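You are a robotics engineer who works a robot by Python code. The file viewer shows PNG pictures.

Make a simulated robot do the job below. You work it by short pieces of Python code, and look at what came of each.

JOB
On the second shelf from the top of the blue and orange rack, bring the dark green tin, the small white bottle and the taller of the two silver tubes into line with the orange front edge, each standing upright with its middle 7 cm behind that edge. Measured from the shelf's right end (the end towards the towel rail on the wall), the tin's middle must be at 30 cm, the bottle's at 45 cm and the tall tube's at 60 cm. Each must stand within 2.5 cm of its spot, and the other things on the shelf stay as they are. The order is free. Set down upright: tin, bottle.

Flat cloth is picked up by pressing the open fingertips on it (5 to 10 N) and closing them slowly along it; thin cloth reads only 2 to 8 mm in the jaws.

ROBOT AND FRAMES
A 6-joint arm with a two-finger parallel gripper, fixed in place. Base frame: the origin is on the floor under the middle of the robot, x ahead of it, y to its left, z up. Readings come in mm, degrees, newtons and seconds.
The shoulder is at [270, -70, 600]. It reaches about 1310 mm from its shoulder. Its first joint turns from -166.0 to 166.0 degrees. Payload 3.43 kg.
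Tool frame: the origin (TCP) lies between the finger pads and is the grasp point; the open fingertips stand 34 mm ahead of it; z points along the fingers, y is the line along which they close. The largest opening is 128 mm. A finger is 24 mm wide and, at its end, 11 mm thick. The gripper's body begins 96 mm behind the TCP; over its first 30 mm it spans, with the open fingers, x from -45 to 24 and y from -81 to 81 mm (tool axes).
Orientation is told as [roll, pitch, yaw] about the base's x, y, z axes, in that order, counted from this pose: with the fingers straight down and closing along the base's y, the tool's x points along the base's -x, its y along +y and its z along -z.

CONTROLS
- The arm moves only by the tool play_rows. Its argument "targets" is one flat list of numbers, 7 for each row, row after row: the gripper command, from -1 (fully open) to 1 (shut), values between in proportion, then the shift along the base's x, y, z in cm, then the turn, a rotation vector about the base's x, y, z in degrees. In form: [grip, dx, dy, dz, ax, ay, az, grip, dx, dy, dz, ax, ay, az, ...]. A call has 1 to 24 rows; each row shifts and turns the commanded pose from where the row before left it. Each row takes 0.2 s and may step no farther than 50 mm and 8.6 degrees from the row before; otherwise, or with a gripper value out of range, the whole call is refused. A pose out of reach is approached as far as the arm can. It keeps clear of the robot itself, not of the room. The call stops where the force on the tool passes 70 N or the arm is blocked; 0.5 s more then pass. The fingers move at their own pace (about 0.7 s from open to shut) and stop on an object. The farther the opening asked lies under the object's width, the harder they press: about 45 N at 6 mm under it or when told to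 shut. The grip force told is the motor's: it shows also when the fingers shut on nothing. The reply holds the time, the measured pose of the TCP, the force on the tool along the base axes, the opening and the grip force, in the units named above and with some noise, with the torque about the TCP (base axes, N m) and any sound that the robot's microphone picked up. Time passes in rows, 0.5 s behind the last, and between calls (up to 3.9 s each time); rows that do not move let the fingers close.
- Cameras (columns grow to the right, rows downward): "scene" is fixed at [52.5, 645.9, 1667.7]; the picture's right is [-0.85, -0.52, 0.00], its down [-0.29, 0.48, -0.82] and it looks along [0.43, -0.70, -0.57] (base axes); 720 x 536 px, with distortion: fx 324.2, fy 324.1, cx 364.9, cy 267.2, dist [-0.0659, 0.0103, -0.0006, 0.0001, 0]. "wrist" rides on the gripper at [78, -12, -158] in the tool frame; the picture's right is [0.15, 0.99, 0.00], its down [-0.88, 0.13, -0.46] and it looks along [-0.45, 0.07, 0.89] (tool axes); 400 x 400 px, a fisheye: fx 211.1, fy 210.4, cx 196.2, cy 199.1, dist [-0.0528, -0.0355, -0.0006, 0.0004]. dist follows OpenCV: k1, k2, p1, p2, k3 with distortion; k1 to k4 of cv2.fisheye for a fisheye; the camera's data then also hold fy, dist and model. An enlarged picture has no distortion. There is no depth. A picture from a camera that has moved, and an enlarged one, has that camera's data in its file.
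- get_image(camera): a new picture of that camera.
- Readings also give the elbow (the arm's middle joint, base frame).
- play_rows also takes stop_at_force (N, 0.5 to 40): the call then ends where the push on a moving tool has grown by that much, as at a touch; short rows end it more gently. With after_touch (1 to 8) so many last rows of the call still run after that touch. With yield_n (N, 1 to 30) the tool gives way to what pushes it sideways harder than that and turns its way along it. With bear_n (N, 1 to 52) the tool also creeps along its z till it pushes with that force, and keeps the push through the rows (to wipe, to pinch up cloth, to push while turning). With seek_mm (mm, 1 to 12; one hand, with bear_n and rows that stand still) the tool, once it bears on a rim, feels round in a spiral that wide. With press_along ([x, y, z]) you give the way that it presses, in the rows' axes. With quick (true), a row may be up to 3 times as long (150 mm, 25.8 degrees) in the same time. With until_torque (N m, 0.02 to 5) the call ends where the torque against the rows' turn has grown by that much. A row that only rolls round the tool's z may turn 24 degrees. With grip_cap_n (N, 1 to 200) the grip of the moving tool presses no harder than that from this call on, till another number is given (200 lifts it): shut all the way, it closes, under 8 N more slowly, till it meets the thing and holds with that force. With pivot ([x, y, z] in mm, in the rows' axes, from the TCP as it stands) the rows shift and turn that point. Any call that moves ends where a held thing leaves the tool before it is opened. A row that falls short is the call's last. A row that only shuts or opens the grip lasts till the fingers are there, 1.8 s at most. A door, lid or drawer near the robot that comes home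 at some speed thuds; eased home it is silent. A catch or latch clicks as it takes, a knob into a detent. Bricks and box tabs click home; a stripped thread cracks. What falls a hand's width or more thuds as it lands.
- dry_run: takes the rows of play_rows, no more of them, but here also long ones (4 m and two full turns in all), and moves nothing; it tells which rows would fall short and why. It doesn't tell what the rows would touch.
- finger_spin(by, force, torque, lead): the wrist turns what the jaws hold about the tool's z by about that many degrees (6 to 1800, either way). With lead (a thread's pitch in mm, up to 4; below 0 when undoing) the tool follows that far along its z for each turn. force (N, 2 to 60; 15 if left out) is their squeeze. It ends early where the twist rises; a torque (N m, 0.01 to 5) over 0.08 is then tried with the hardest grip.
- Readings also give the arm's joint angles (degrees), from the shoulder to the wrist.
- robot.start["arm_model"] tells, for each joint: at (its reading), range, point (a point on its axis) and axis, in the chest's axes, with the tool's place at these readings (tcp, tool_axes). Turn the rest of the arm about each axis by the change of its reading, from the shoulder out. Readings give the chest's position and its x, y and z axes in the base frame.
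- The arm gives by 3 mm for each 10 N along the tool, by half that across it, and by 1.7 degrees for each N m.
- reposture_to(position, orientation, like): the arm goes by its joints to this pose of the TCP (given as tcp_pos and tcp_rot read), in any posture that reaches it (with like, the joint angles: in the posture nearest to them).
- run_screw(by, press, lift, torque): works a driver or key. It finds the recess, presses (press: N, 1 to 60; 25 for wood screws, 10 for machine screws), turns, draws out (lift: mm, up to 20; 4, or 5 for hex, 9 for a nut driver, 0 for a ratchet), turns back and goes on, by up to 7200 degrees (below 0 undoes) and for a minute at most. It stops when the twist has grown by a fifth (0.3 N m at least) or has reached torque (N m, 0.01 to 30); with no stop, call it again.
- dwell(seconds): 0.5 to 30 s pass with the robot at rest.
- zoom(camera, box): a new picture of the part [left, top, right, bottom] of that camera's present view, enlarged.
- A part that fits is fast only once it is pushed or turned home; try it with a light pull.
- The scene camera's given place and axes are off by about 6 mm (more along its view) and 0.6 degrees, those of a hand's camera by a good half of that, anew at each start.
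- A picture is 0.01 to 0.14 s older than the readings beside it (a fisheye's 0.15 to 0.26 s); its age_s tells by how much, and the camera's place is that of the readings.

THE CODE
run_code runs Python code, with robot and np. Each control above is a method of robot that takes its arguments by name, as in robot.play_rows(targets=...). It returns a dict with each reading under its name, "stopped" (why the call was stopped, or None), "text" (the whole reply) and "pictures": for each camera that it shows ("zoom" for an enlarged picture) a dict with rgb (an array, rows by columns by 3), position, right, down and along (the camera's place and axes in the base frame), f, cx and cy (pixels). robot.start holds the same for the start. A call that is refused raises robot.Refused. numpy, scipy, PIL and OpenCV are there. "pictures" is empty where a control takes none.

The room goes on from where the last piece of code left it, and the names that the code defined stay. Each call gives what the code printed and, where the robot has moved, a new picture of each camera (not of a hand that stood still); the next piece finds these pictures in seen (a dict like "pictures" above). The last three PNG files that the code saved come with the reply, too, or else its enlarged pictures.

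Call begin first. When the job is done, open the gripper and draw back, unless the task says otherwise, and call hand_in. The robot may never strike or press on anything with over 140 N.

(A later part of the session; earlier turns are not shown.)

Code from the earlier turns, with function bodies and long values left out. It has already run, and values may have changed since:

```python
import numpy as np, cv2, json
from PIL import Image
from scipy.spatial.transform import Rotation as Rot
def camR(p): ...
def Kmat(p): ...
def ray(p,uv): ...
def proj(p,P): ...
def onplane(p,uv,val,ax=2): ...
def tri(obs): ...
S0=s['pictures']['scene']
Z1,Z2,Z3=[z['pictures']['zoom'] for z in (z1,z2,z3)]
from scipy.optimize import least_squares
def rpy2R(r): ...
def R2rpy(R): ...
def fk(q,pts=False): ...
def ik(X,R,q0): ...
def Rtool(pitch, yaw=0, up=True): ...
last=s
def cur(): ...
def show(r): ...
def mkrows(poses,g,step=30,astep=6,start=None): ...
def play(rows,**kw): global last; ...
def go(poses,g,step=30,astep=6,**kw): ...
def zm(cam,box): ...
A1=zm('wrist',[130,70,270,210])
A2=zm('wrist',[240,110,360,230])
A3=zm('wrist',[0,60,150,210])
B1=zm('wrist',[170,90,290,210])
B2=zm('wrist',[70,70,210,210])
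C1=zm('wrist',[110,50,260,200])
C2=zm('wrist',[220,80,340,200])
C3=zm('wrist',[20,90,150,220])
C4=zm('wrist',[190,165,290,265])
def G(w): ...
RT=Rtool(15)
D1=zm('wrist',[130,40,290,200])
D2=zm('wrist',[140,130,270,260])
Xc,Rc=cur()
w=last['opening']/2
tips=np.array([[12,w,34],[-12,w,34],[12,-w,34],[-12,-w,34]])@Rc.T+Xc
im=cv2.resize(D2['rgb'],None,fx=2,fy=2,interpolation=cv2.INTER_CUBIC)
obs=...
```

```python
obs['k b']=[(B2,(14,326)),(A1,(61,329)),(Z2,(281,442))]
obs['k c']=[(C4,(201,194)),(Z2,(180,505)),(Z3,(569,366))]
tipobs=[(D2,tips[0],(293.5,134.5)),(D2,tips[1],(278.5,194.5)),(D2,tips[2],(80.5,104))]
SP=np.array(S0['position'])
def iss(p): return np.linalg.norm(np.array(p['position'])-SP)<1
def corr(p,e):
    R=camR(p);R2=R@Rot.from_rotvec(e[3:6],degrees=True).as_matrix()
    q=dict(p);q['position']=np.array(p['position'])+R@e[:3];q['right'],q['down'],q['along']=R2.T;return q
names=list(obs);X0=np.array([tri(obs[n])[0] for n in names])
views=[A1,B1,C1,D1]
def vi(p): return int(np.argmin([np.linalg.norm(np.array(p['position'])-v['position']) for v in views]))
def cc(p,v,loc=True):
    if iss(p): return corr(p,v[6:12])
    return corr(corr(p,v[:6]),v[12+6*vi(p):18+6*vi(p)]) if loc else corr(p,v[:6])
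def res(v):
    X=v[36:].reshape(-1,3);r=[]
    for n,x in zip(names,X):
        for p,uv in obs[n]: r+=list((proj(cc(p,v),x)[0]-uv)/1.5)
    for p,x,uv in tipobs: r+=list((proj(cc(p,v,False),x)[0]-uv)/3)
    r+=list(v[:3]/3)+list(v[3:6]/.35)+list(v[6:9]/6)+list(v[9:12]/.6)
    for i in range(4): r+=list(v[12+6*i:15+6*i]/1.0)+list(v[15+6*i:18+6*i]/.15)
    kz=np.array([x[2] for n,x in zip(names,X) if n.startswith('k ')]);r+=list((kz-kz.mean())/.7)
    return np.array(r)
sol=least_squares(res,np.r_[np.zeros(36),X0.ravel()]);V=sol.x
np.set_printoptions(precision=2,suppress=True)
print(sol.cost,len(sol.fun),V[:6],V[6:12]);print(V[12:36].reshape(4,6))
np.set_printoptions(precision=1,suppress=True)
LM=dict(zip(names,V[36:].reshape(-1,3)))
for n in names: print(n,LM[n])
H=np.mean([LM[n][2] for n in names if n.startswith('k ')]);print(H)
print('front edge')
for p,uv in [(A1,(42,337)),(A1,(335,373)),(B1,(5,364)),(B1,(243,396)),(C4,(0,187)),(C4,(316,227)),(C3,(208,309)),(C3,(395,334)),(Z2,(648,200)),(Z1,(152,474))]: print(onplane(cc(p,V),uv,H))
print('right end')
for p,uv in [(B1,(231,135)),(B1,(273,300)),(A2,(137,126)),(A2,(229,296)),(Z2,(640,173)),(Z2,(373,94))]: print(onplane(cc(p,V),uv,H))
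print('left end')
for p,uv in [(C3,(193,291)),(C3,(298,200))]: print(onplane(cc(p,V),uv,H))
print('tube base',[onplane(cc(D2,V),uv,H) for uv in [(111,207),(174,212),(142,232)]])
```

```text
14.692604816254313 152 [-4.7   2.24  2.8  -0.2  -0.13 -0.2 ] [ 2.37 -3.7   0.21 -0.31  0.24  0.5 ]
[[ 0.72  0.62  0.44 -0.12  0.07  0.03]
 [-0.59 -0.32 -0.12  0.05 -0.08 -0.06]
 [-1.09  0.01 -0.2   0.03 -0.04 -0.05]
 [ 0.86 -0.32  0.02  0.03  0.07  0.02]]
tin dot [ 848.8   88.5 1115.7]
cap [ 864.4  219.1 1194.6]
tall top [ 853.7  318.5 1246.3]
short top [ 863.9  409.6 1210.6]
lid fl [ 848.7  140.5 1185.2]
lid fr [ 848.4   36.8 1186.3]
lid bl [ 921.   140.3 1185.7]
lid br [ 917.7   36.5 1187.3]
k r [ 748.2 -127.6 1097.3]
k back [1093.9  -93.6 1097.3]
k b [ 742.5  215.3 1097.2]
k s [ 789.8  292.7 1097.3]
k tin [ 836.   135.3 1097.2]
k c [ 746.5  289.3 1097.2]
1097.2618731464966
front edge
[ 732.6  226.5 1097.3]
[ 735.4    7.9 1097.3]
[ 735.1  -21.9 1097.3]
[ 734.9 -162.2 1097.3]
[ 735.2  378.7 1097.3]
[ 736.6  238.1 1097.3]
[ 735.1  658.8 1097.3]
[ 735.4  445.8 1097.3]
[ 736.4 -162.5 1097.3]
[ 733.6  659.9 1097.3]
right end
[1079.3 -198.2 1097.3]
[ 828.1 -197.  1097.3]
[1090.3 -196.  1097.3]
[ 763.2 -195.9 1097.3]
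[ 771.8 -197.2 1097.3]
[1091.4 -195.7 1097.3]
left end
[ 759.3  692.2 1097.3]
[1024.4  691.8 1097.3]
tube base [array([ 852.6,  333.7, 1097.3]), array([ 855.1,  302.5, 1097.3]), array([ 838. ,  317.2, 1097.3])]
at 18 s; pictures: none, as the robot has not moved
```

```python
def hold(g,n=2,**kw): return play([[g,0,0,0,0,0,0]]*n,**kw)
def cw(p): return corr(p,V[:6])
def cs(p): return corr(p,V[6:12])
def zq(cam,box): return robot.zoom(camera=cam,box=box)['pictures']['zoom']
r=go([([790,318.3,1179],RT)],G(72),step=12)
r=go([([854,318.3,1177],RT)],G(72),step=12)
E1=zq('wrist',[120,90,290,260]);E2=zq('scene',[110,220,250,340])
```

```text
t 18.9 pos [790.7, 319.5, 1179.8] rot [-0.6, 75.0, 179.4] F [-0.1, 0.6, -0.8] T [0.02, 0.0, 0.01] open 71.8 gf 0.0 q [-54.6, -5.2, 0.0, 92.1, -70.0, 57.0, -103.7]  
t 20.4 pos [854.2, 319.7, 1177.7] rot [1.3, 75.1, -178.8] F [-0.2, 1.0, 0.4] T [0.0, 0.0, 0.0] open 71.8 gf 0.1 q [-48.9, -1.2, 0.0, 88.2, -68.5, 51.7, -106.4]
at 20 s; pictures: scene, wrist, 032_zoom.png, 033_zoom.png
```

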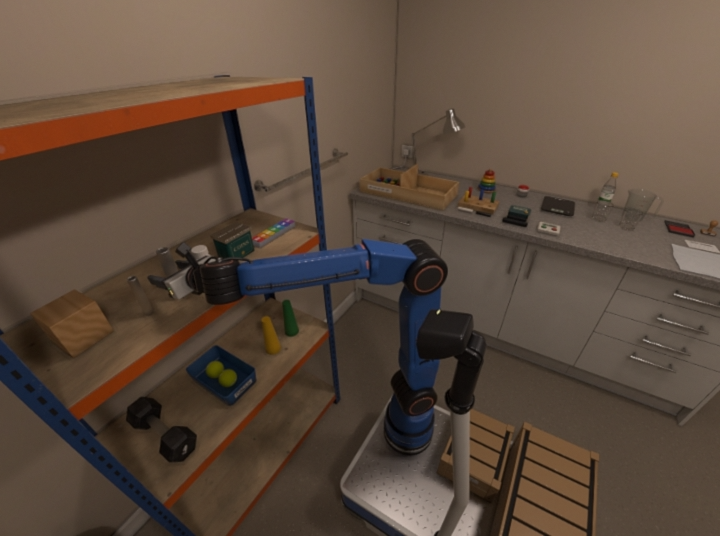

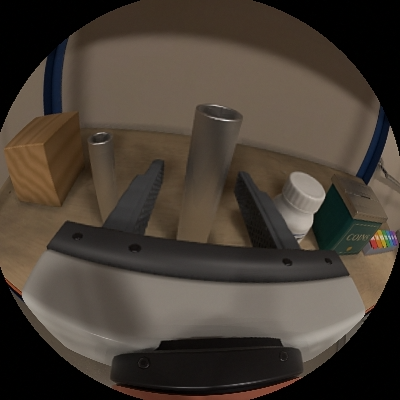

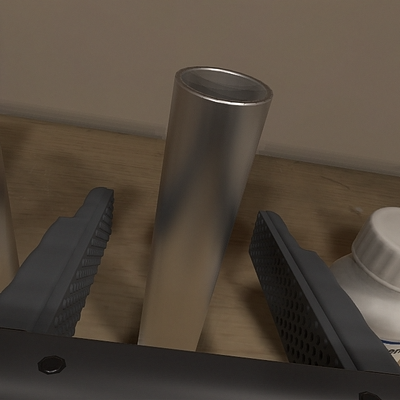

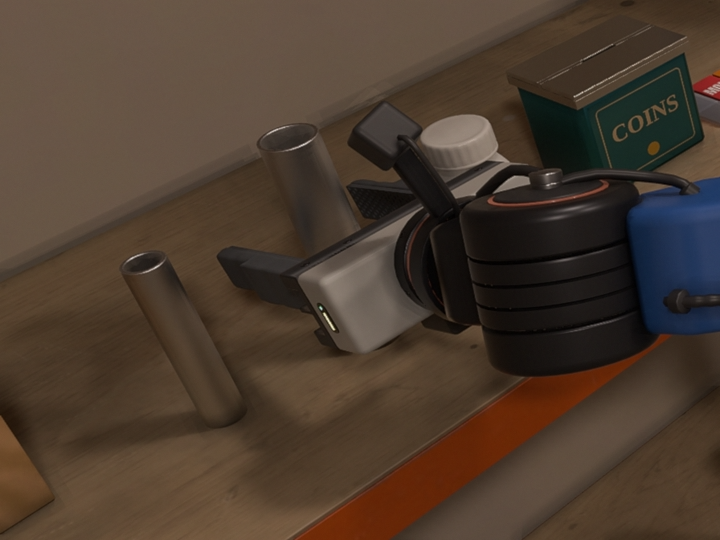

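```python
print(tri([(cw(E1),(223.5,85)),(cw(D1),(168.5,208)),(cs(Z3),(335,138))]), onplane(cw(E1),(223.5,85),1246.3))
r=play([[G(46),0,-0.1,0,0,0,0]]+[[G(46),0,0,0,0,0,0]]*2,grip_cap_n=20)
r=play([[G(37),0,0,0,0,0,0]]*2)
r=play([[1,0,0,0,0,0,0]]*5,grip_cap_n=20)
```

```text
(array([ 852.1,  319.9, 1246.8]), [0.8, 1.0, 0.7]) [ 856.   319.9 1246.3]
t 23.2 pos [854.7, 318.9, 1176.2] rot [0.2, 75.2, -179.8] F [0.3, 0.3, -0.7] T [0.02, -0.01, -0.02] open 46.3 gf 0.1 q [-48.9, -1.3, 0.0, 88.4, -68.5, 51.6, -106.1]  
t 24.0 pos [854.7, 319.3, 1176.3] rot [0.4, 75.0, -179.8] F [0.1, 0.2, -0.4] T [0.02, -0.01, -0.02] open 38.1 gf 0.0 q [-48.9, -1.3, 0.0, 88.3, -68.4, 51.6, -106.2]  
t 25.8 pos [854.7, 320.4, 1176.6] rot [0.5, 74.9, -179.6] F [-0.2, -0.5, 0.6] T [0.01, 0.01, 0.0] open 31.1 gf 17.5 q [-48.8, -1.2, 0.0, 88.2, -68.1, 51.6, -106.5]
at 26 s; pictures: scene, wrist
```

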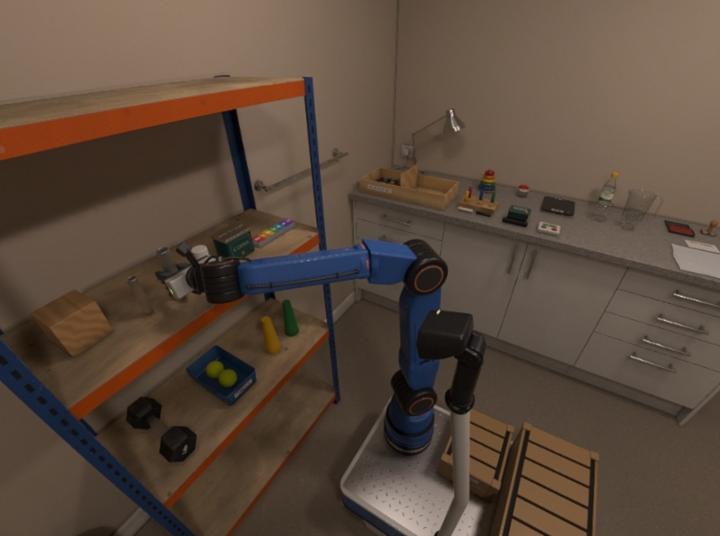

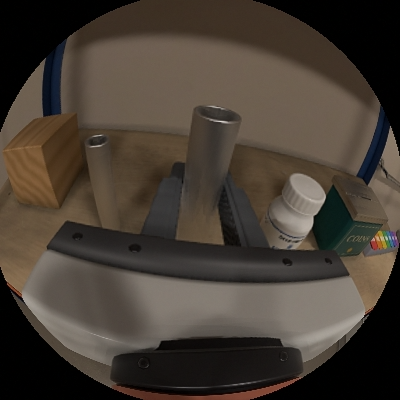

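```python
Xg,Rg=cur()
r=play([[1,0,0,0.5,0,0,0]]*4+[[1,0,0,0,0,0,0]]*3)
F1=zq('wrist',[120,90,290,260])
```

```text
t 27.3 pos [853.7, 319.1, 1195.6] rot [0.5, 74.9, -179.6] F [0.4, -0.3, -0.7] T [0.0, -0.01, 0.01] open 31.1 gf 17.1 q [-48.9, -1.0, 0.0, 85.6, -66.5, 52.6, -109.2]
at 27 s; pictures: scene, wrist, 040_zoom.png
```

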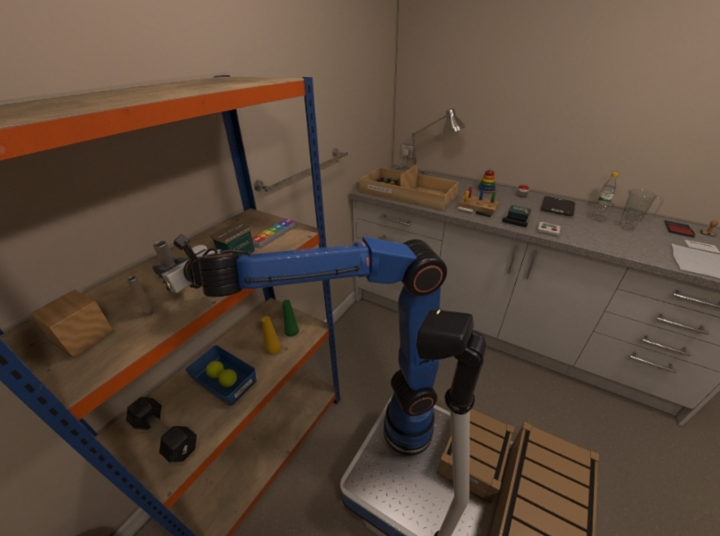

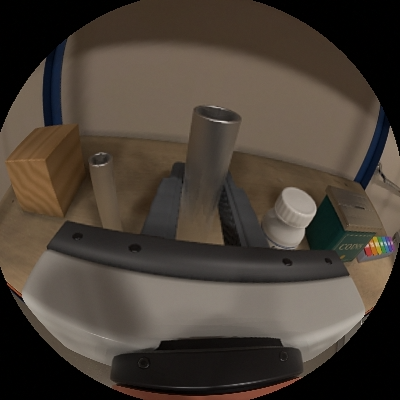

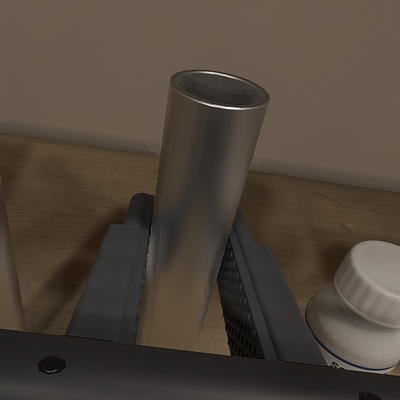

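```python
r=go([([795,319,1196],Rg),([795,401,1196],Rg),([804,401,1188],Rg)],1,step=12)
r=hold(1,3)
F2=zq('wrist',[120,90,290,260]);F3=zq('scene',[90,230,240,350])
```

```text
t 30.6 pos [803.9, 400.4, 1188.2] rot [0.5, 74.9, -179.6] F [-0.1, 0.9, -1.0] T [0.01, -0.03, 0.01] open 31.1 gf 17.3 q [-58.2, 2.5, 0.0, 82.6, -69.9, 61.0, -104.5]  
t 31.2 pos [804.0, 400.2, 1188.2] rot [0.5, 74.9, -179.5] F [-0.2, -1.0, -1.2] T [0.06, 0.0, -0.01] open 31.1 gf 17.5 q [-58.2, 2.5, 0.0, 82.6, -69.9, 61.0, -104.5]
at 31 s; pictures: scene, wrist, 044_zoom.png, 045_zoom.png
```

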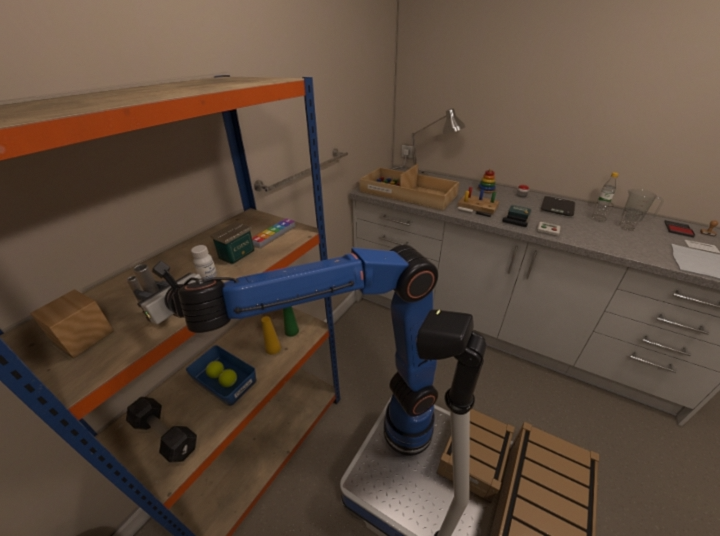

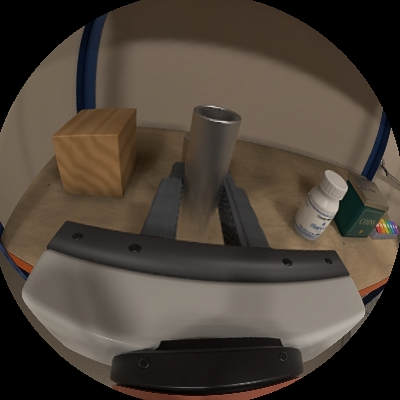

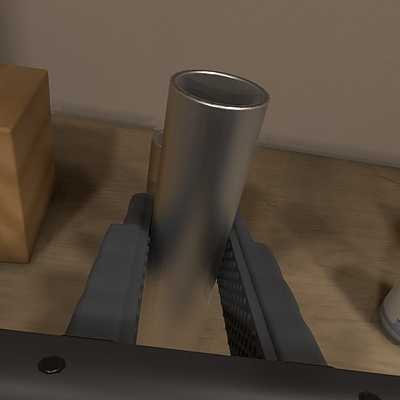

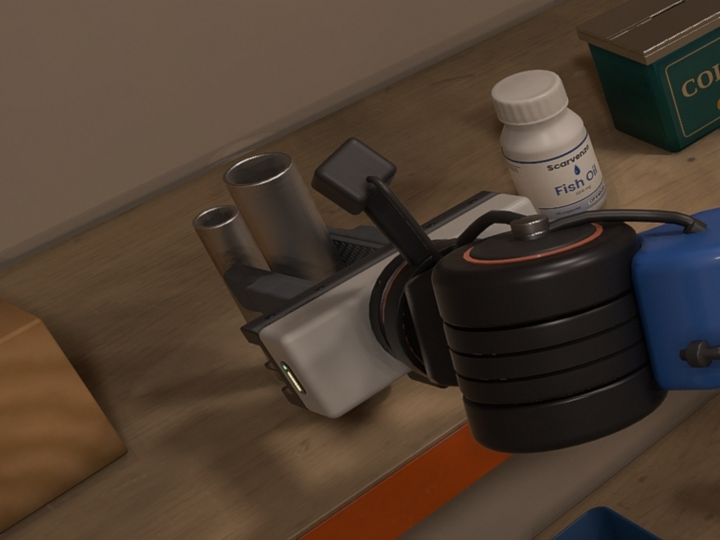

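```python
r=play([[1,0,0,-0.2,0,0,0]]*4+[[1,0,0,-0.07,0,0,0]]*9,stop_at_force=3)
print(r['text'])
r=hold(1,3)
```

```text
t 34.2 pos [805.3, 399.2, 1176.8] rot [0.6, 74.9, -179.5] F [-0.8, 0.6, -0.1] T [-0.02, 0.02, 0.01] open 31.1 gf 17.3 q [-58.2, 2.4, 0.0, 84.2, -70.7, 60.6, -103.0] STOP stopped in row 12: the force on the tool changed by as much as was asked; the commanded pose now lies on the row's line, as far along as the tool got
time: 34.2
tcp_pos: [805.3, 399.2, 1176.8]
tcp_rot: [0.6, 74.9, -179.5]
force: [-0.8, 0.6, -0.1]
torque: [-0.02, 0.02, 0.01]
opening: 31.1
grasp_force: 17.3
joint angles: [-58.2, 2.4, 0.0, 84.2, -70.7, 60.6, -103.0]
elbow: [308.4, -12.4, 1171.7]
joints allow a turn about the tool's z of: [270.0, -70.0]
chest position: [269.9, -0.5, 599.1]
chest axes: [[1.0, 0.0, -0.0014], [0.0, 1.0, -0.0004], [0.0014, 0.0004, 1.0]]
stopped in row 12: the force on the tool changed by as much as was asked; the commanded pose now lies on the row's line, as far along as the tool got
t 34.9 pos [805.3, 399.2, 1176.8] rot [0.5, 74.9, -179.5] F [0.2, -0.8, -0.4] T [-0.01, -0.02, 0.01] open 31.1 gf 17.7 q [-58.2, 2.4, 0.0, 84.2, -70.7, 60.6, -103.0]
at 35 s; pictures: scene, wrist
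```

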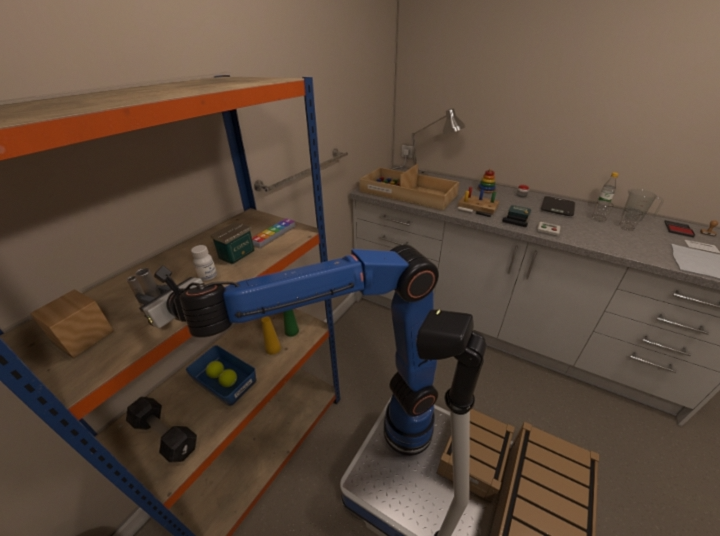

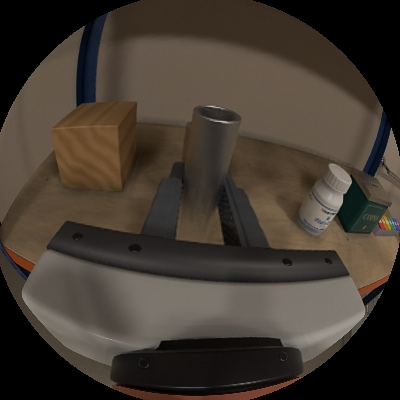

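```python
r=play([[G(w),0,0,0,0,0,0] for w in (30,34,38,44,52,62,72,72,72)])
X,_=cur()
r=go([(X+[-115,0,15],None)],G(72),step=12)
H1=zq('wrist',[130,80,270,220])
```

```text
t 37.7 pos [805.1, 399.5, 1176.8] rot [-0.1, 75.1, -180.0] F [-0.9, -0.2, -0.2] T [-0.02, -0.01, 0.02] open 72.4 gf 0.1 q [-58.3, 2.4, 0.0, 84.2, -70.7, 60.6, -102.8]  
t 40.2 pos [689.0, 401.1, 1192.9] rot [0.1, 75.0, 179.9] F [-0.1, 0.1, 0.6] T [0.02, -0.03, 0.01] open 72.4 gf 0.1 q [-69.6, -2.5, 0.0, 87.6, -72.5, 71.7, -100.4]
at 40 s; pictures: scene, wrist, 052_zoom.png
```

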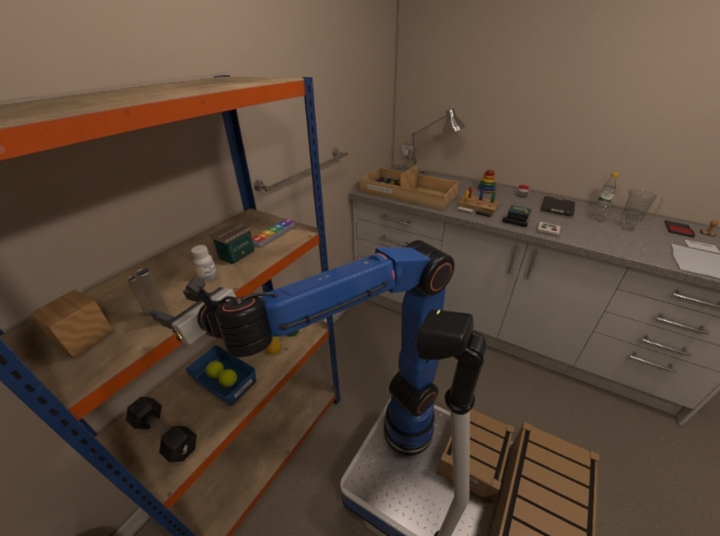

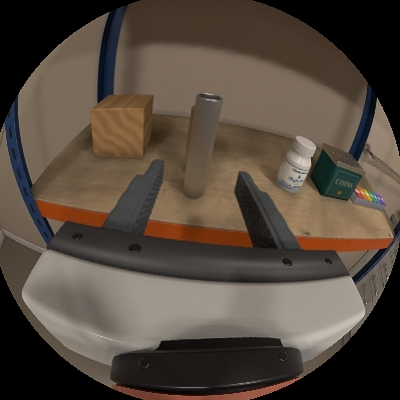

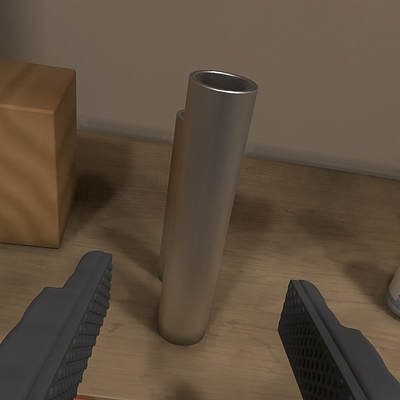

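```python
print('tube top',onplane(cw(H1),(224,81.5),1246.3))
RB=Rtool(20)
r=go([([690,219,1185],RB),([785,219,1160],RB)],G(86),step=20)
I1=zq('wrist',[130,100,270,240])
print(proj(cw(I1),[LM['cap'],[864.4,219,1097]]))
```

```text
tube top [ 803.1  399.8 1246.3]
t 43.7 pos [784.4, 218.0, 1161.6] rot [0.6, 70.0, -179.4] F [0.7, -0.1, 1.1] T [0.0, 0.03, 0.02] open 86.4 gf 0.0 q [-46.1, -12.9, 0.0, 98.7, -60.2, 51.2, -113.2]  
[[217.3  63.1]
 [183.8 245.2]]
at 44 s; pictures: scene, wrist, 055_zoom.png
```

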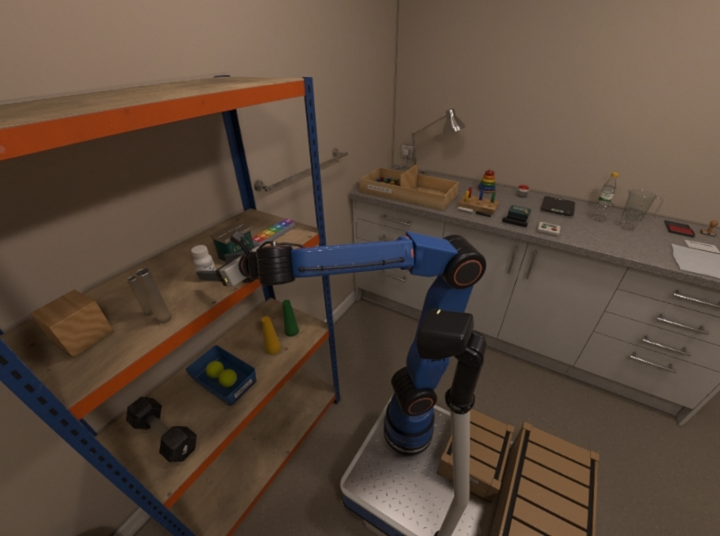

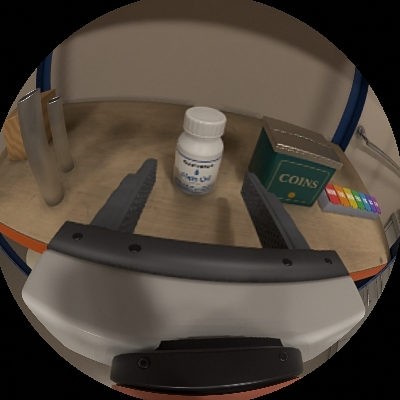

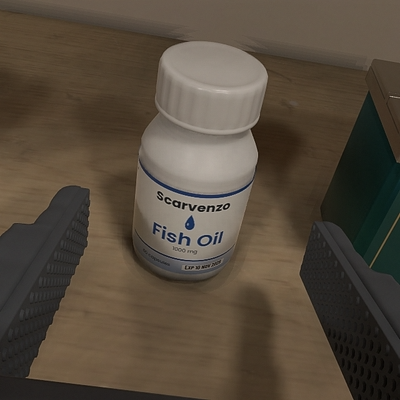

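```python
print(onplane(cw(I1),(214,66),1194.6),onplane(cw(I1),(200,199),840,0),onplane(cw(I1),(180,283),1097.3))
r=go([([864,220,1136],RB)],G(86),step=10)
J1=zq('wrist',[120,110,290,280])
```

```text
[ 861.4  220.4 1194.6] [ 840.   217.3 1147. ] [ 836.5  219.2 1097.3]
t 46.0 pos [863.2, 219.5, 1133.9] rot [0.6, 70.0, -179.4] F [-0.6, -0.4, -0.6] T [0.02, 0.06, 0.0] open 86.4 gf 0.0 q [-39.1, -7.4, 0.0, 97.0, -59.7, 43.3, -113.5]
at 46 s; pictures: scene, wrist, 058_zoom.png
```

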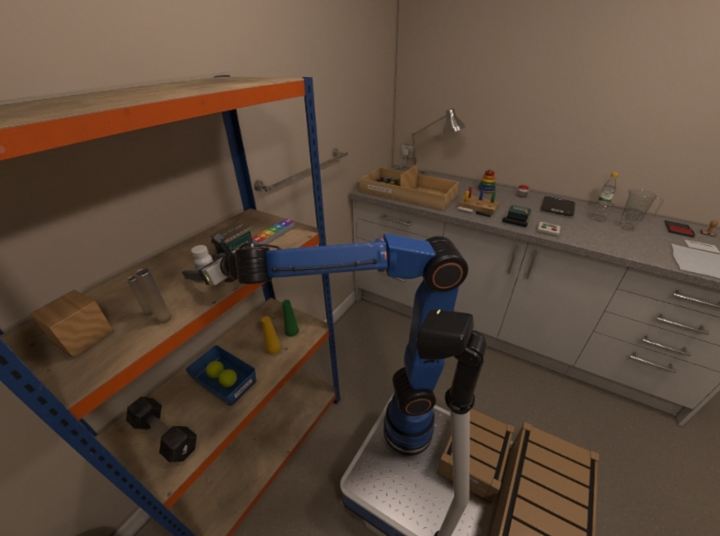

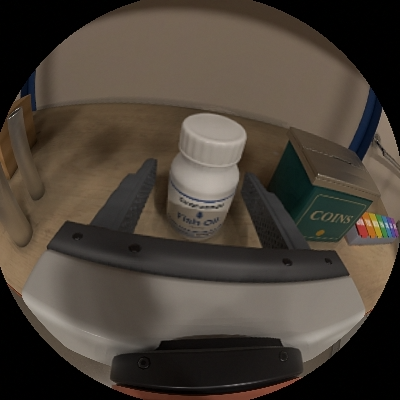

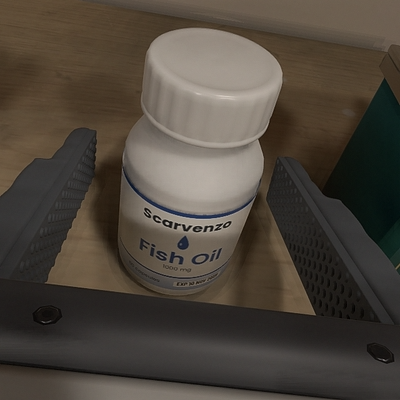

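```python
r=play([[G(w),0,0,0,0,0,0] for w in (72,64,60,60)],grip_cap_n=15)
r=play([[1,0,0,0,0,0,0]]*6,grip_cap_n=15)
Xg,Rg=cur()
if 40<r['opening']<60:
    r=play([[1,0,0,0.5,0,0,0]]*4+[[1,0,0,0,0,0,0]]*3)
J2=zq('wrist',[120,110,290,280])
```

```text
t 48.2 pos [863.8, 218.5, 1133.6] rot [-0.4, 69.9, 179.9] F [0.1, 0.9, -0.6] T [-0.01, -0.01, -0.03] open 62.1 gf 0.1 q [-39.0, -7.3, 0.0, 96.9, -59.5, 43.1, -113.5]  
t 50.6 pos [862.6, 220.3, 1134.6] rot [0.4, 69.9, -179.4] F [0.9, 0.2, 0.4] T [0.05, -0.06, -0.01] open 51.6 gf 14.3 q [-39.1, -7.4, 0.0, 96.9, -59.6, 43.4, -113.6]  
t 52.1 pos [863.8, 219.7, 1154.5] rot [0.4, 69.9, -179.4] F [0.0, 0.3, -0.1] T [-0.02, -0.01, -0.01] open 51.6 gf 13.8 q [-39.1, -7.0, 0.0, 94.2, -57.5, 44.6, -116.5]
at 52 s; pictures: scene, wrist, 063_zoom.png
```

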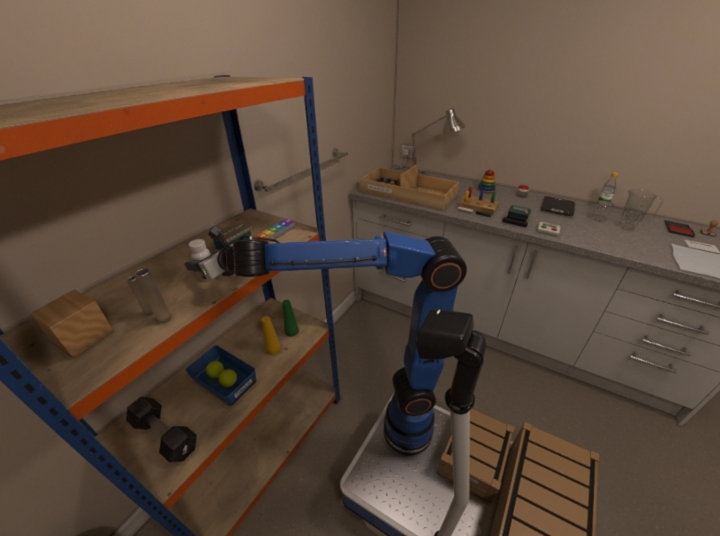

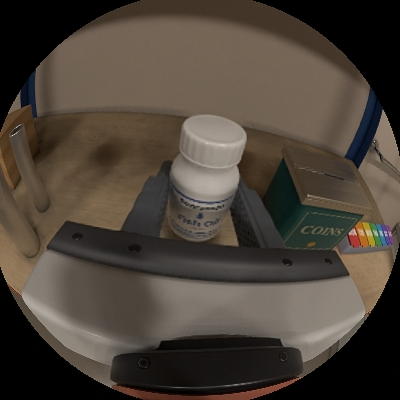

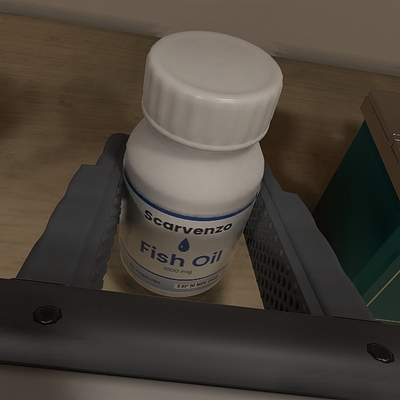

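```python
r=go([([805,251,1154],Rg),([805,251,1146],Rg)],1,step=12)
r=play([[1,0,0,-0.2,0,0,0]]*4+[[1,0,0,-0.07,0,0,0]]*10,stop_at_force=3)
r=hold(1,3)
```

```text
t 53.9 pos [804.9, 251.5, 1145.9] rot [0.4, 70.0, -179.5] F [-0.2, 0.3, -0.8] T [-0.02, 0.0, 0.02] open 51.6 gf 14.1 q [-47.2, -9.3, 0.0, 97.3, -62.2, 51.1, -110.0]  
t 57.0 pos [804.4, 251.0, 1133.8] rot [0.4, 69.9, -179.5] F [-0.2, 0.4, -0.7] T [0.03, -0.01, 0.04] open 51.6 gf 13.6 q [-47.1, -9.4, 0.0, 98.8, -63.1, 50.4, -108.6] STOP stopped in row 13: the force on the tool changed by as much as was asked; the commanded pose now lies on the row's line, as far along as the tool got
t 57.7 pos [804.4, 251.0, 1133.8] rot [0.4, 69.9, -179.4] F [-1.1, 0.8, -0.9] T [0.01, 0.02, -0.02] open 51.6 gf 13.3 q [-47.1, -9.4, 0.0, 98.8, -63.1, 50.4, -108.6]
at 58 s; pictures: scene, wrist
```

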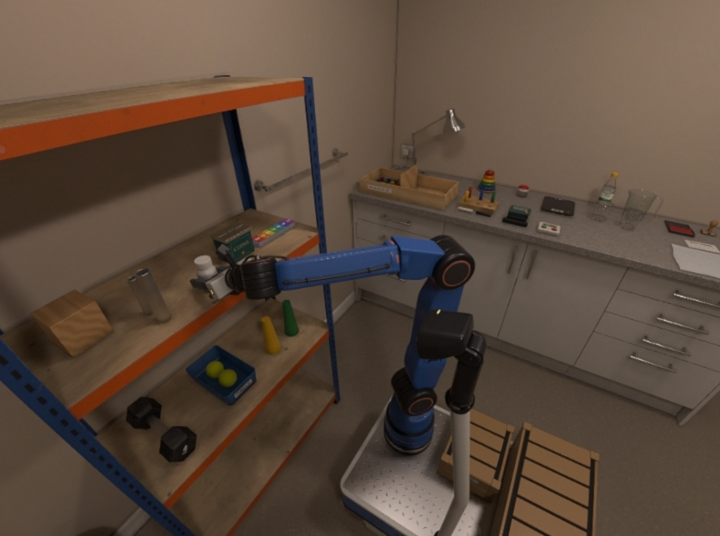

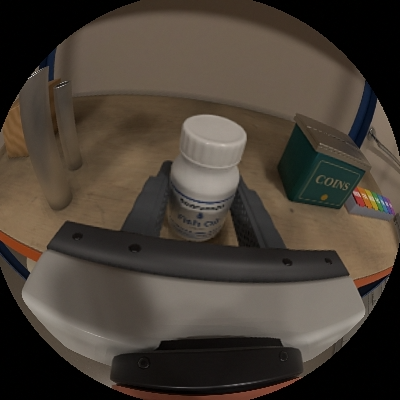

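```python
r=play([[G(w),0,0,0,0,0,0] for w in (50,54,58,64,72,80,86,86,86)])
X,_=cur()
r=go([(X+[-110,0,30],None)],G(86),step=12)
K0=zq('wrist',[130,90,270,230])
RN=Rtool(12)
r=go([([700,88.5,1165],RN)],G(86),step=20)
r=go([([785,88.5,1160],RN)],-1,step=15)
K1=zq('wrist',[130,80,300,250]);K2=zq('wrist',[225,130,305,210])
```

```text
t 60.5 pos [804.6, 250.7, 1134.1] rot [-0.6, 69.9, 179.7] F [0.7, 0.3, 0.8] T [-0.02, -0.01, -0.02] open 85.7 gf 0.0 q [-47.0, -9.5, 0.0, 98.9, -63.1, 50.2, -108.2]  
t 63.5 pos [694.6, 251.4, 1163.0] rot [-0.7, 69.9, 179.6] F [0.1, 0.6, -0.1] T [0.0, 0.05, -0.01] open 85.7 gf 0.1 q [-59.6, -15.6, 0.0, 100.6, -64.8, 63.4, -106.3]  
t 65.8 pos [701.1, 86.1, 1164.7] rot [-0.1, 78.4, 179.8] F [-0.7, -0.2, -0.2] T [-0.01, 0.03, 0.01] open 85.7 gf 0.0 q [-40.5, -29.0, 0.0, 113.0, -66.3, 44.1, -111.6]  
t 67.4 pos [785.4, 89.9, 1159.6] rot [0.1, 77.8, -180.0] F [0.4, 0.2, -0.5] T [-0.03, 0.01, -0.01] open 128.1 gf 0.0 q [-31.0, -21.9, 0.0, 109.3, -63.8, 34.2, -113.6]
at 67 s; pictures: scene, wrist, 071_zoom.png, 074_zoom.png, 075_zoom.png
```

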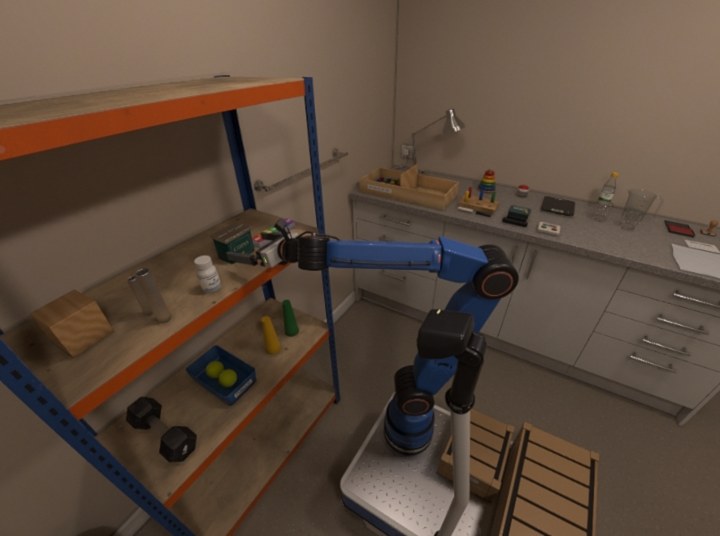

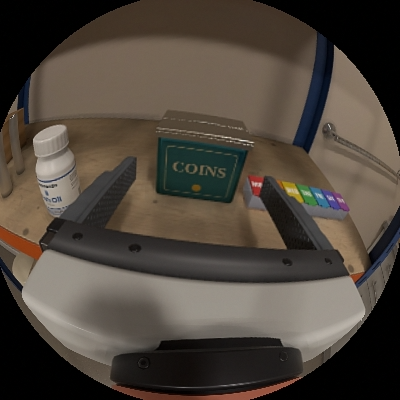

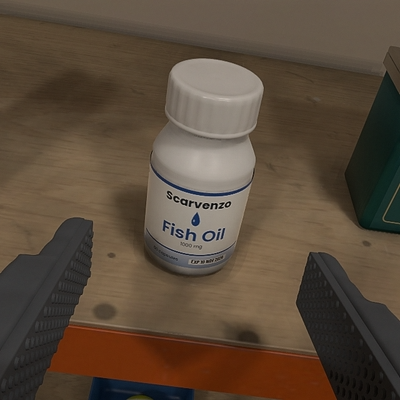

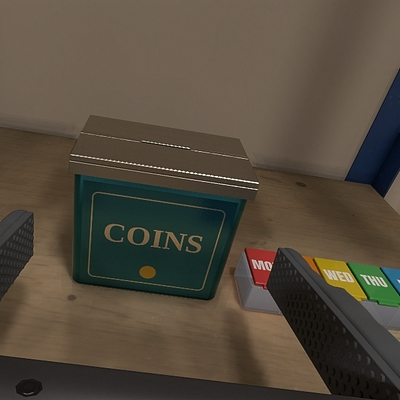

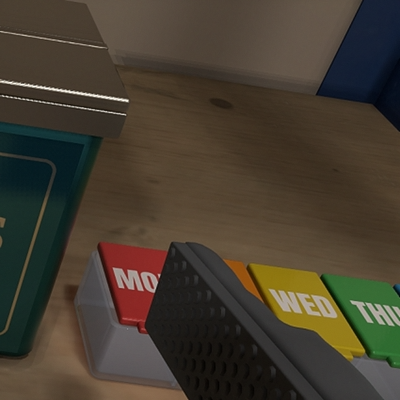

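```python
print('bottle cap',onplane(cw(K0),(216,78),1194.6),'front base',onplane(cw(K0),(188,276),1097.3))
k=cw(K1)
print('lid top',[onplane(k,uv,1186) for uv in [(70,154),(259,183),(89,116),(239,138)]])
print('lid bottom',onplane(k,(68,172),848.5,0),onplane(k,(255,199),848.5,0))
print('base',onplane(k,(72,282),1097.3),onplane(k,(213,300),1097.3))
k2=cw(K2)
pb=onplane(k2,(93,377),1097.3);print('pill base',pb,'top',onplane(k2,(120,322),pb[0],0))
print('pill top bl',tri([(k2,(98,243)),(cw(A1),(313,224)),(cw(B2),(295,242)),(cs(Z2),(352,221))]))
```

```text
bottle cap [ 803.9  252.5 1194.6] front base [ 779.4  250.5 1097.3]
lid top [array([ 852. ,  139.9, 1186. ]), array([ 853.2,   36. , 1186. ]), array([ 923.8,  140.7, 1186. ]), array([ 930.1,   35.5, 1186. ])]
lid bottom [ 848.5  140.2 1177.4] [ 848.5   36.6 1178.5]
base [ 854.1  137.3 1097.3] [ 855.4   38.7 1097.3]
pill base [ 849.7   18.5 1097.3] top [ 849.7   17.2 1120. ]
pill top bl (array([ 884.2,   18.8, 1123.9]), [1.5, 1.9, 1.5, 2.0])
at 67 s; pictures: none, as the robot has not moved
```

```python
r=go([([805,88,1152],RN)],-1,step=10)
r=go([([886,88,1151.5],RN)],-1,step=5,stop_at_force=4)
L1=zq('wrist',[100,90,320,280]);L2=zq('scene',[195,200,315,300])
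```

```text
t 68.4 pos [804.8, 89.5, 1152.9] rot [0.2, 77.8, -179.8] F [0.6, -0.7, -0.6] T [-0.01, -0.03, 0.02] open 128.1 gf 0.1 q [-29.1, -20.3, 0.0, 109.1, -64.4, 31.9, -112.8]  
t 72.3 pos [887.3, 88.5, 1150.8] rot [0.3, 77.8, -179.8] F [0.0, 0.1, 0.5] T [0.03, 0.0, 0.02] open 128.1 gf 0.2 q [-23.3, -13.1, 0.0, 103.8, -62.9, 25.8, -114.5]
at 72 s; pictures: scene, wrist, 079_zoom.png, 080_zoom.png
```

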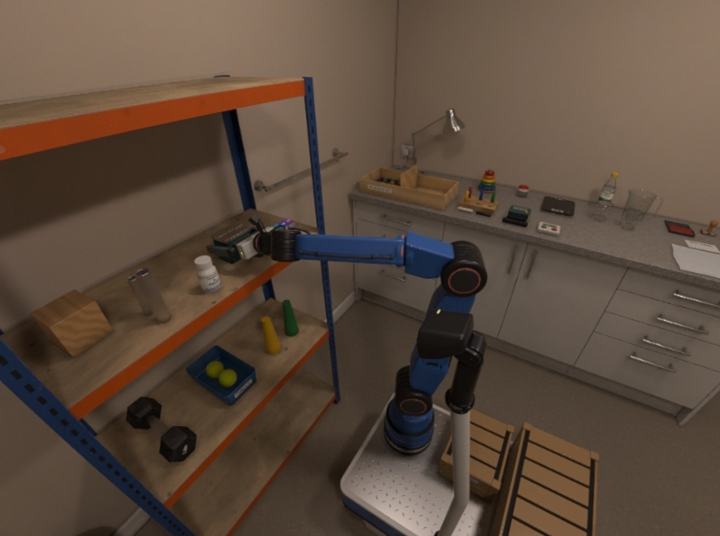

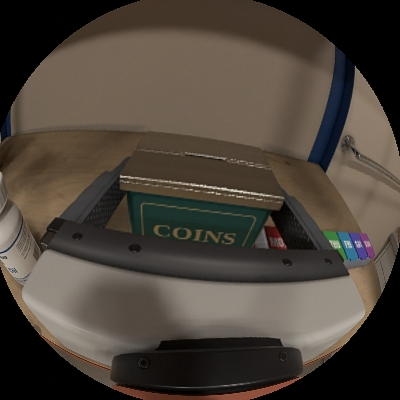

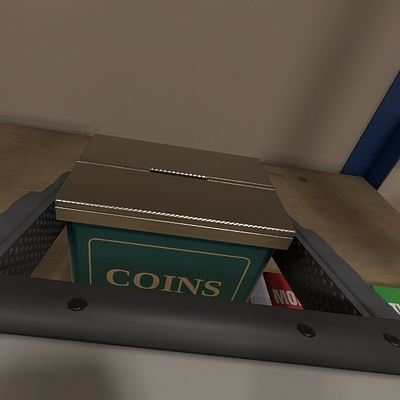

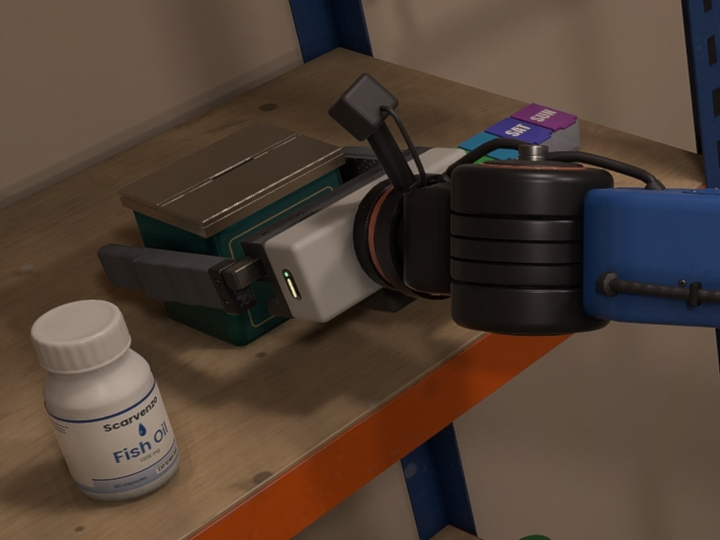

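```python
r=play([[G(w),0,0,0,0,0,0] for w in (118,110,108,108)],grip_cap_n=25)
r=play([[1,0,0,0,0,0,0]]*6,grip_cap_n=25)
Xg,Rg=cur()
if 85<r['opening']<108:
    r=play([[1,0,0,0.3,0,0,0]]*5+[[1,0,0,0,0,0,0]]*4)
M1=zq('wrist',[100,90,320,280]);M2=zq('scene',[195,200,315,300])
```

```text
t 74.6 pos [885.6, 88.2, 1150.4] rot [0.8, 78.0, -179.2] F [0.4, 1.0, 0.2] T [-0.03, 0.02, 0.05] open 112.9 gf 0.0 q [-23.2, -13.1, 0.0, 104.0, -63.5, 25.7, -114.0]  
t 76.6 pos [885.2, 88.7, 1150.7] rot [0.7, 77.9, -179.3] F [0.2, 1.1, -0.4] T [-0.01, -0.01, -0.01] open 99.9 gf 22.6 q [-23.3, -13.1, 0.0, 103.9, -63.4, 25.8, -114.1]  
t 78.5 pos [886.6, 87.6, 1166.8] rot [0.7, 77.9, -179.4] F [0.0, 0.4, -3.3] T [-0.01, -0.01, -0.04] open 99.9 gf 22.4 q [-23.2, -13.0, 0.0, 102.1, -60.1, 26.6, -117.8]
at 79 s; pictures: scene, wrist, 085_zoom.png, 086_zoom.png
```

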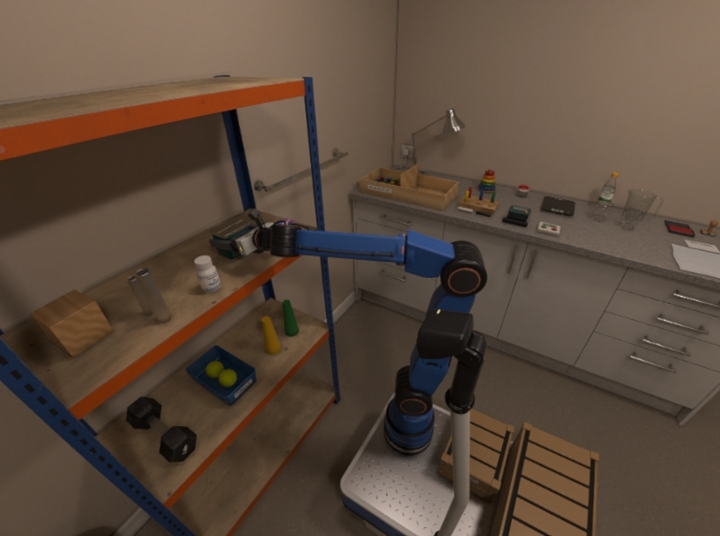

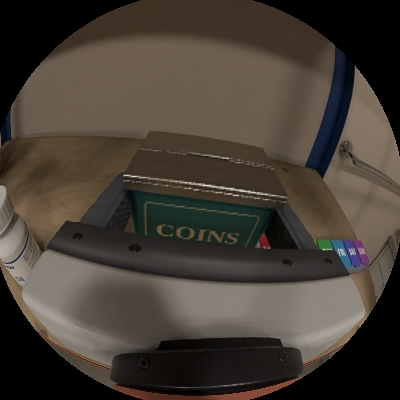

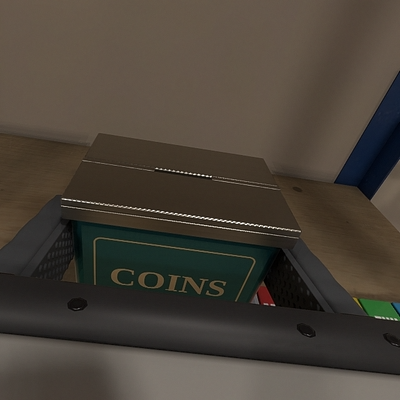

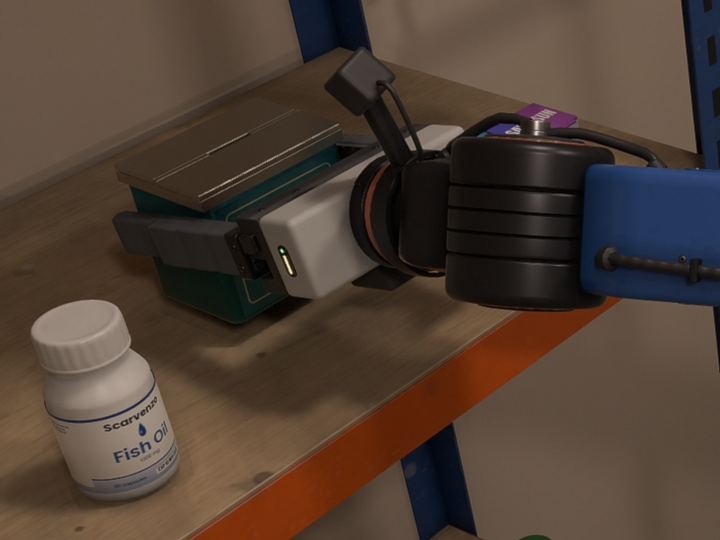

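```python
r=go([([860,95,1167],Rg),([804,101,1167],Rg),([804,101,1162],Rg)],1,step=10)
r=play([[1,0,0,-0.2,0,0,0]]*4+[[1,0,0,-0.07,0,0,0]]*12,stop_at_force=5)
r=hold(1,4)
N1=zq('scene',[190,205,310,305])
```

```text
t 81.0 pos [802.6, 99.0, 1161.2] rot [0.7, 77.9, -179.4] F [-0.7, 0.5, -3.6] T [0.01, 0.01, 0.0] open 99.9 gf 22.7 q [-30.8, -19.9, 0.0, 108.0, -64.8, 33.7, -112.6]  
t 83.8 pos [803.3, 101.9, 1150.4] rot [0.8, 77.9, -179.2] F [0.1, 0.7, -1.2] T [-0.03, -0.05, 0.02] open 99.9 gf 22.6 q [-31.0, -19.9, 0.0, 109.1, -66.5, 33.4, -110.5] STOP stopped in row 12: the force on the tool changed by as much as was asked; the commanded pose now lies on the row's line, as far along as the tool got
t 84.6 pos [804.1, 101.8, 1151.0] rot [0.8, 77.9, -179.2] F [-0.5, -0.8, -1.9] T [-0.04, -0.07, 0.0] open 99.9 gf 23.4 q [-31.0, -19.8, 0.0, 109.0, -66.6, 33.4, -110.5]
at 85 s; pictures: scene, wrist, 091_zoom.png
```

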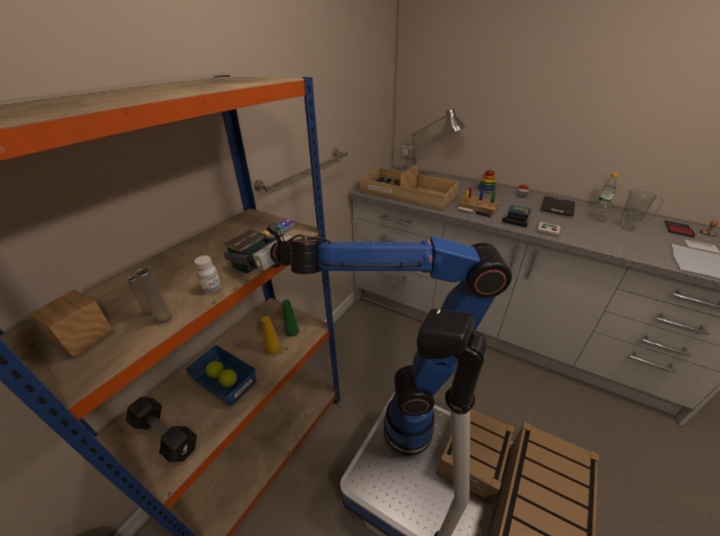

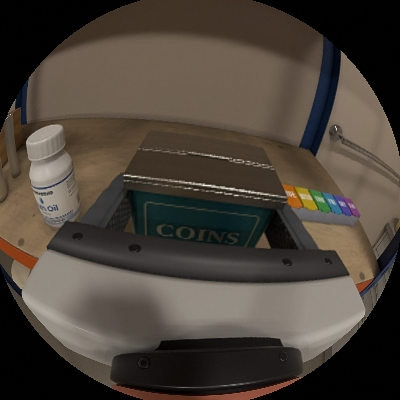

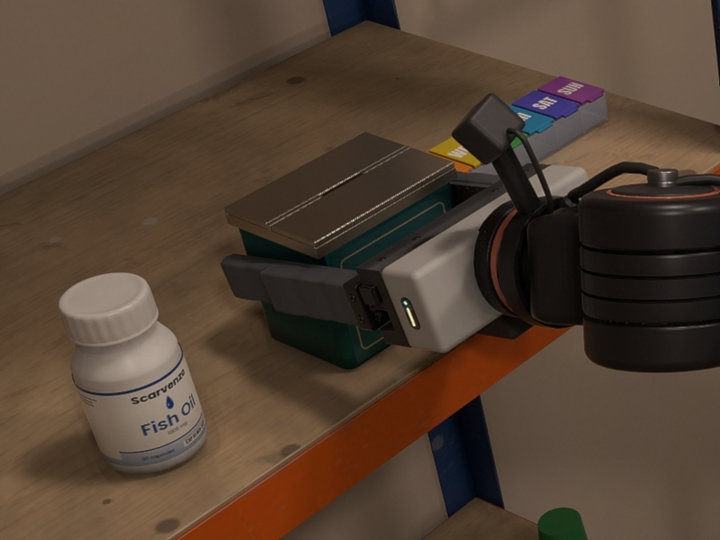

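```python
r=play([[1,0,0,-0.03,0,0,0]]*2+[[1,0,0,0,0,0,0]]*3)
r=play([[G(w),0,0,0,0,0,0] for w in (98,102,106,112,120,128,128,128)])
X,_=cur()
r=go([(X+[-110,0,6],None)],-1,step=10)
r=go([([620,130,1230],Rtool(25))],-1,step=20)
P1=zq('wrist',[100,90,280,230]);P2=zq('scene',[100,190,330,350])
```

```text
t 85.7 pos [803.9, 101.5, 1151.0] rot [0.8, 77.9, -179.2] F [0.7, 0.3, 3.8] T [-0.09, -0.01, 0.01] open 99.9 gf 22.9 q [-30.9, -19.8, 0.0, 109.1, -66.5, 33.4, -110.6]  
t 89.3 pos [803.8, 101.3, 1151.2] rot [1.1, 77.8, -179.1] F [-0.1, 0.5, -0.8] T [0.01, -0.04, 0.02] open 128.2 gf 0.0 q [-30.9, -19.8, 0.0, 109.0, -66.2, 33.5, -110.9]  
t 92.1 pos [692.9, 101.9, 1157.0] rot [1.2, 77.8, -179.0] F [0.5, -0.2, 0.3] T [-0.01, 0.04, -0.02] open 128.2 gf 0.1 q [-44.7, -28.6, 0.0, 113.7, -68.7, 47.8, -108.6]  
t 93.9 pos [618.7, 129.9, 1228.3] rot [-0.5, 65.4, 180.0] F [-0.8, -0.9, 0.2] T [0.02, -0.02, 0.01] open 128.2 gf 0.1 q [-59.3, -26.3, 0.0, 97.2, -54.9, 72.1, -121.6]
at 94 s; pictures: scene, wrist, 097_zoom.png, 098_zoom.png
```

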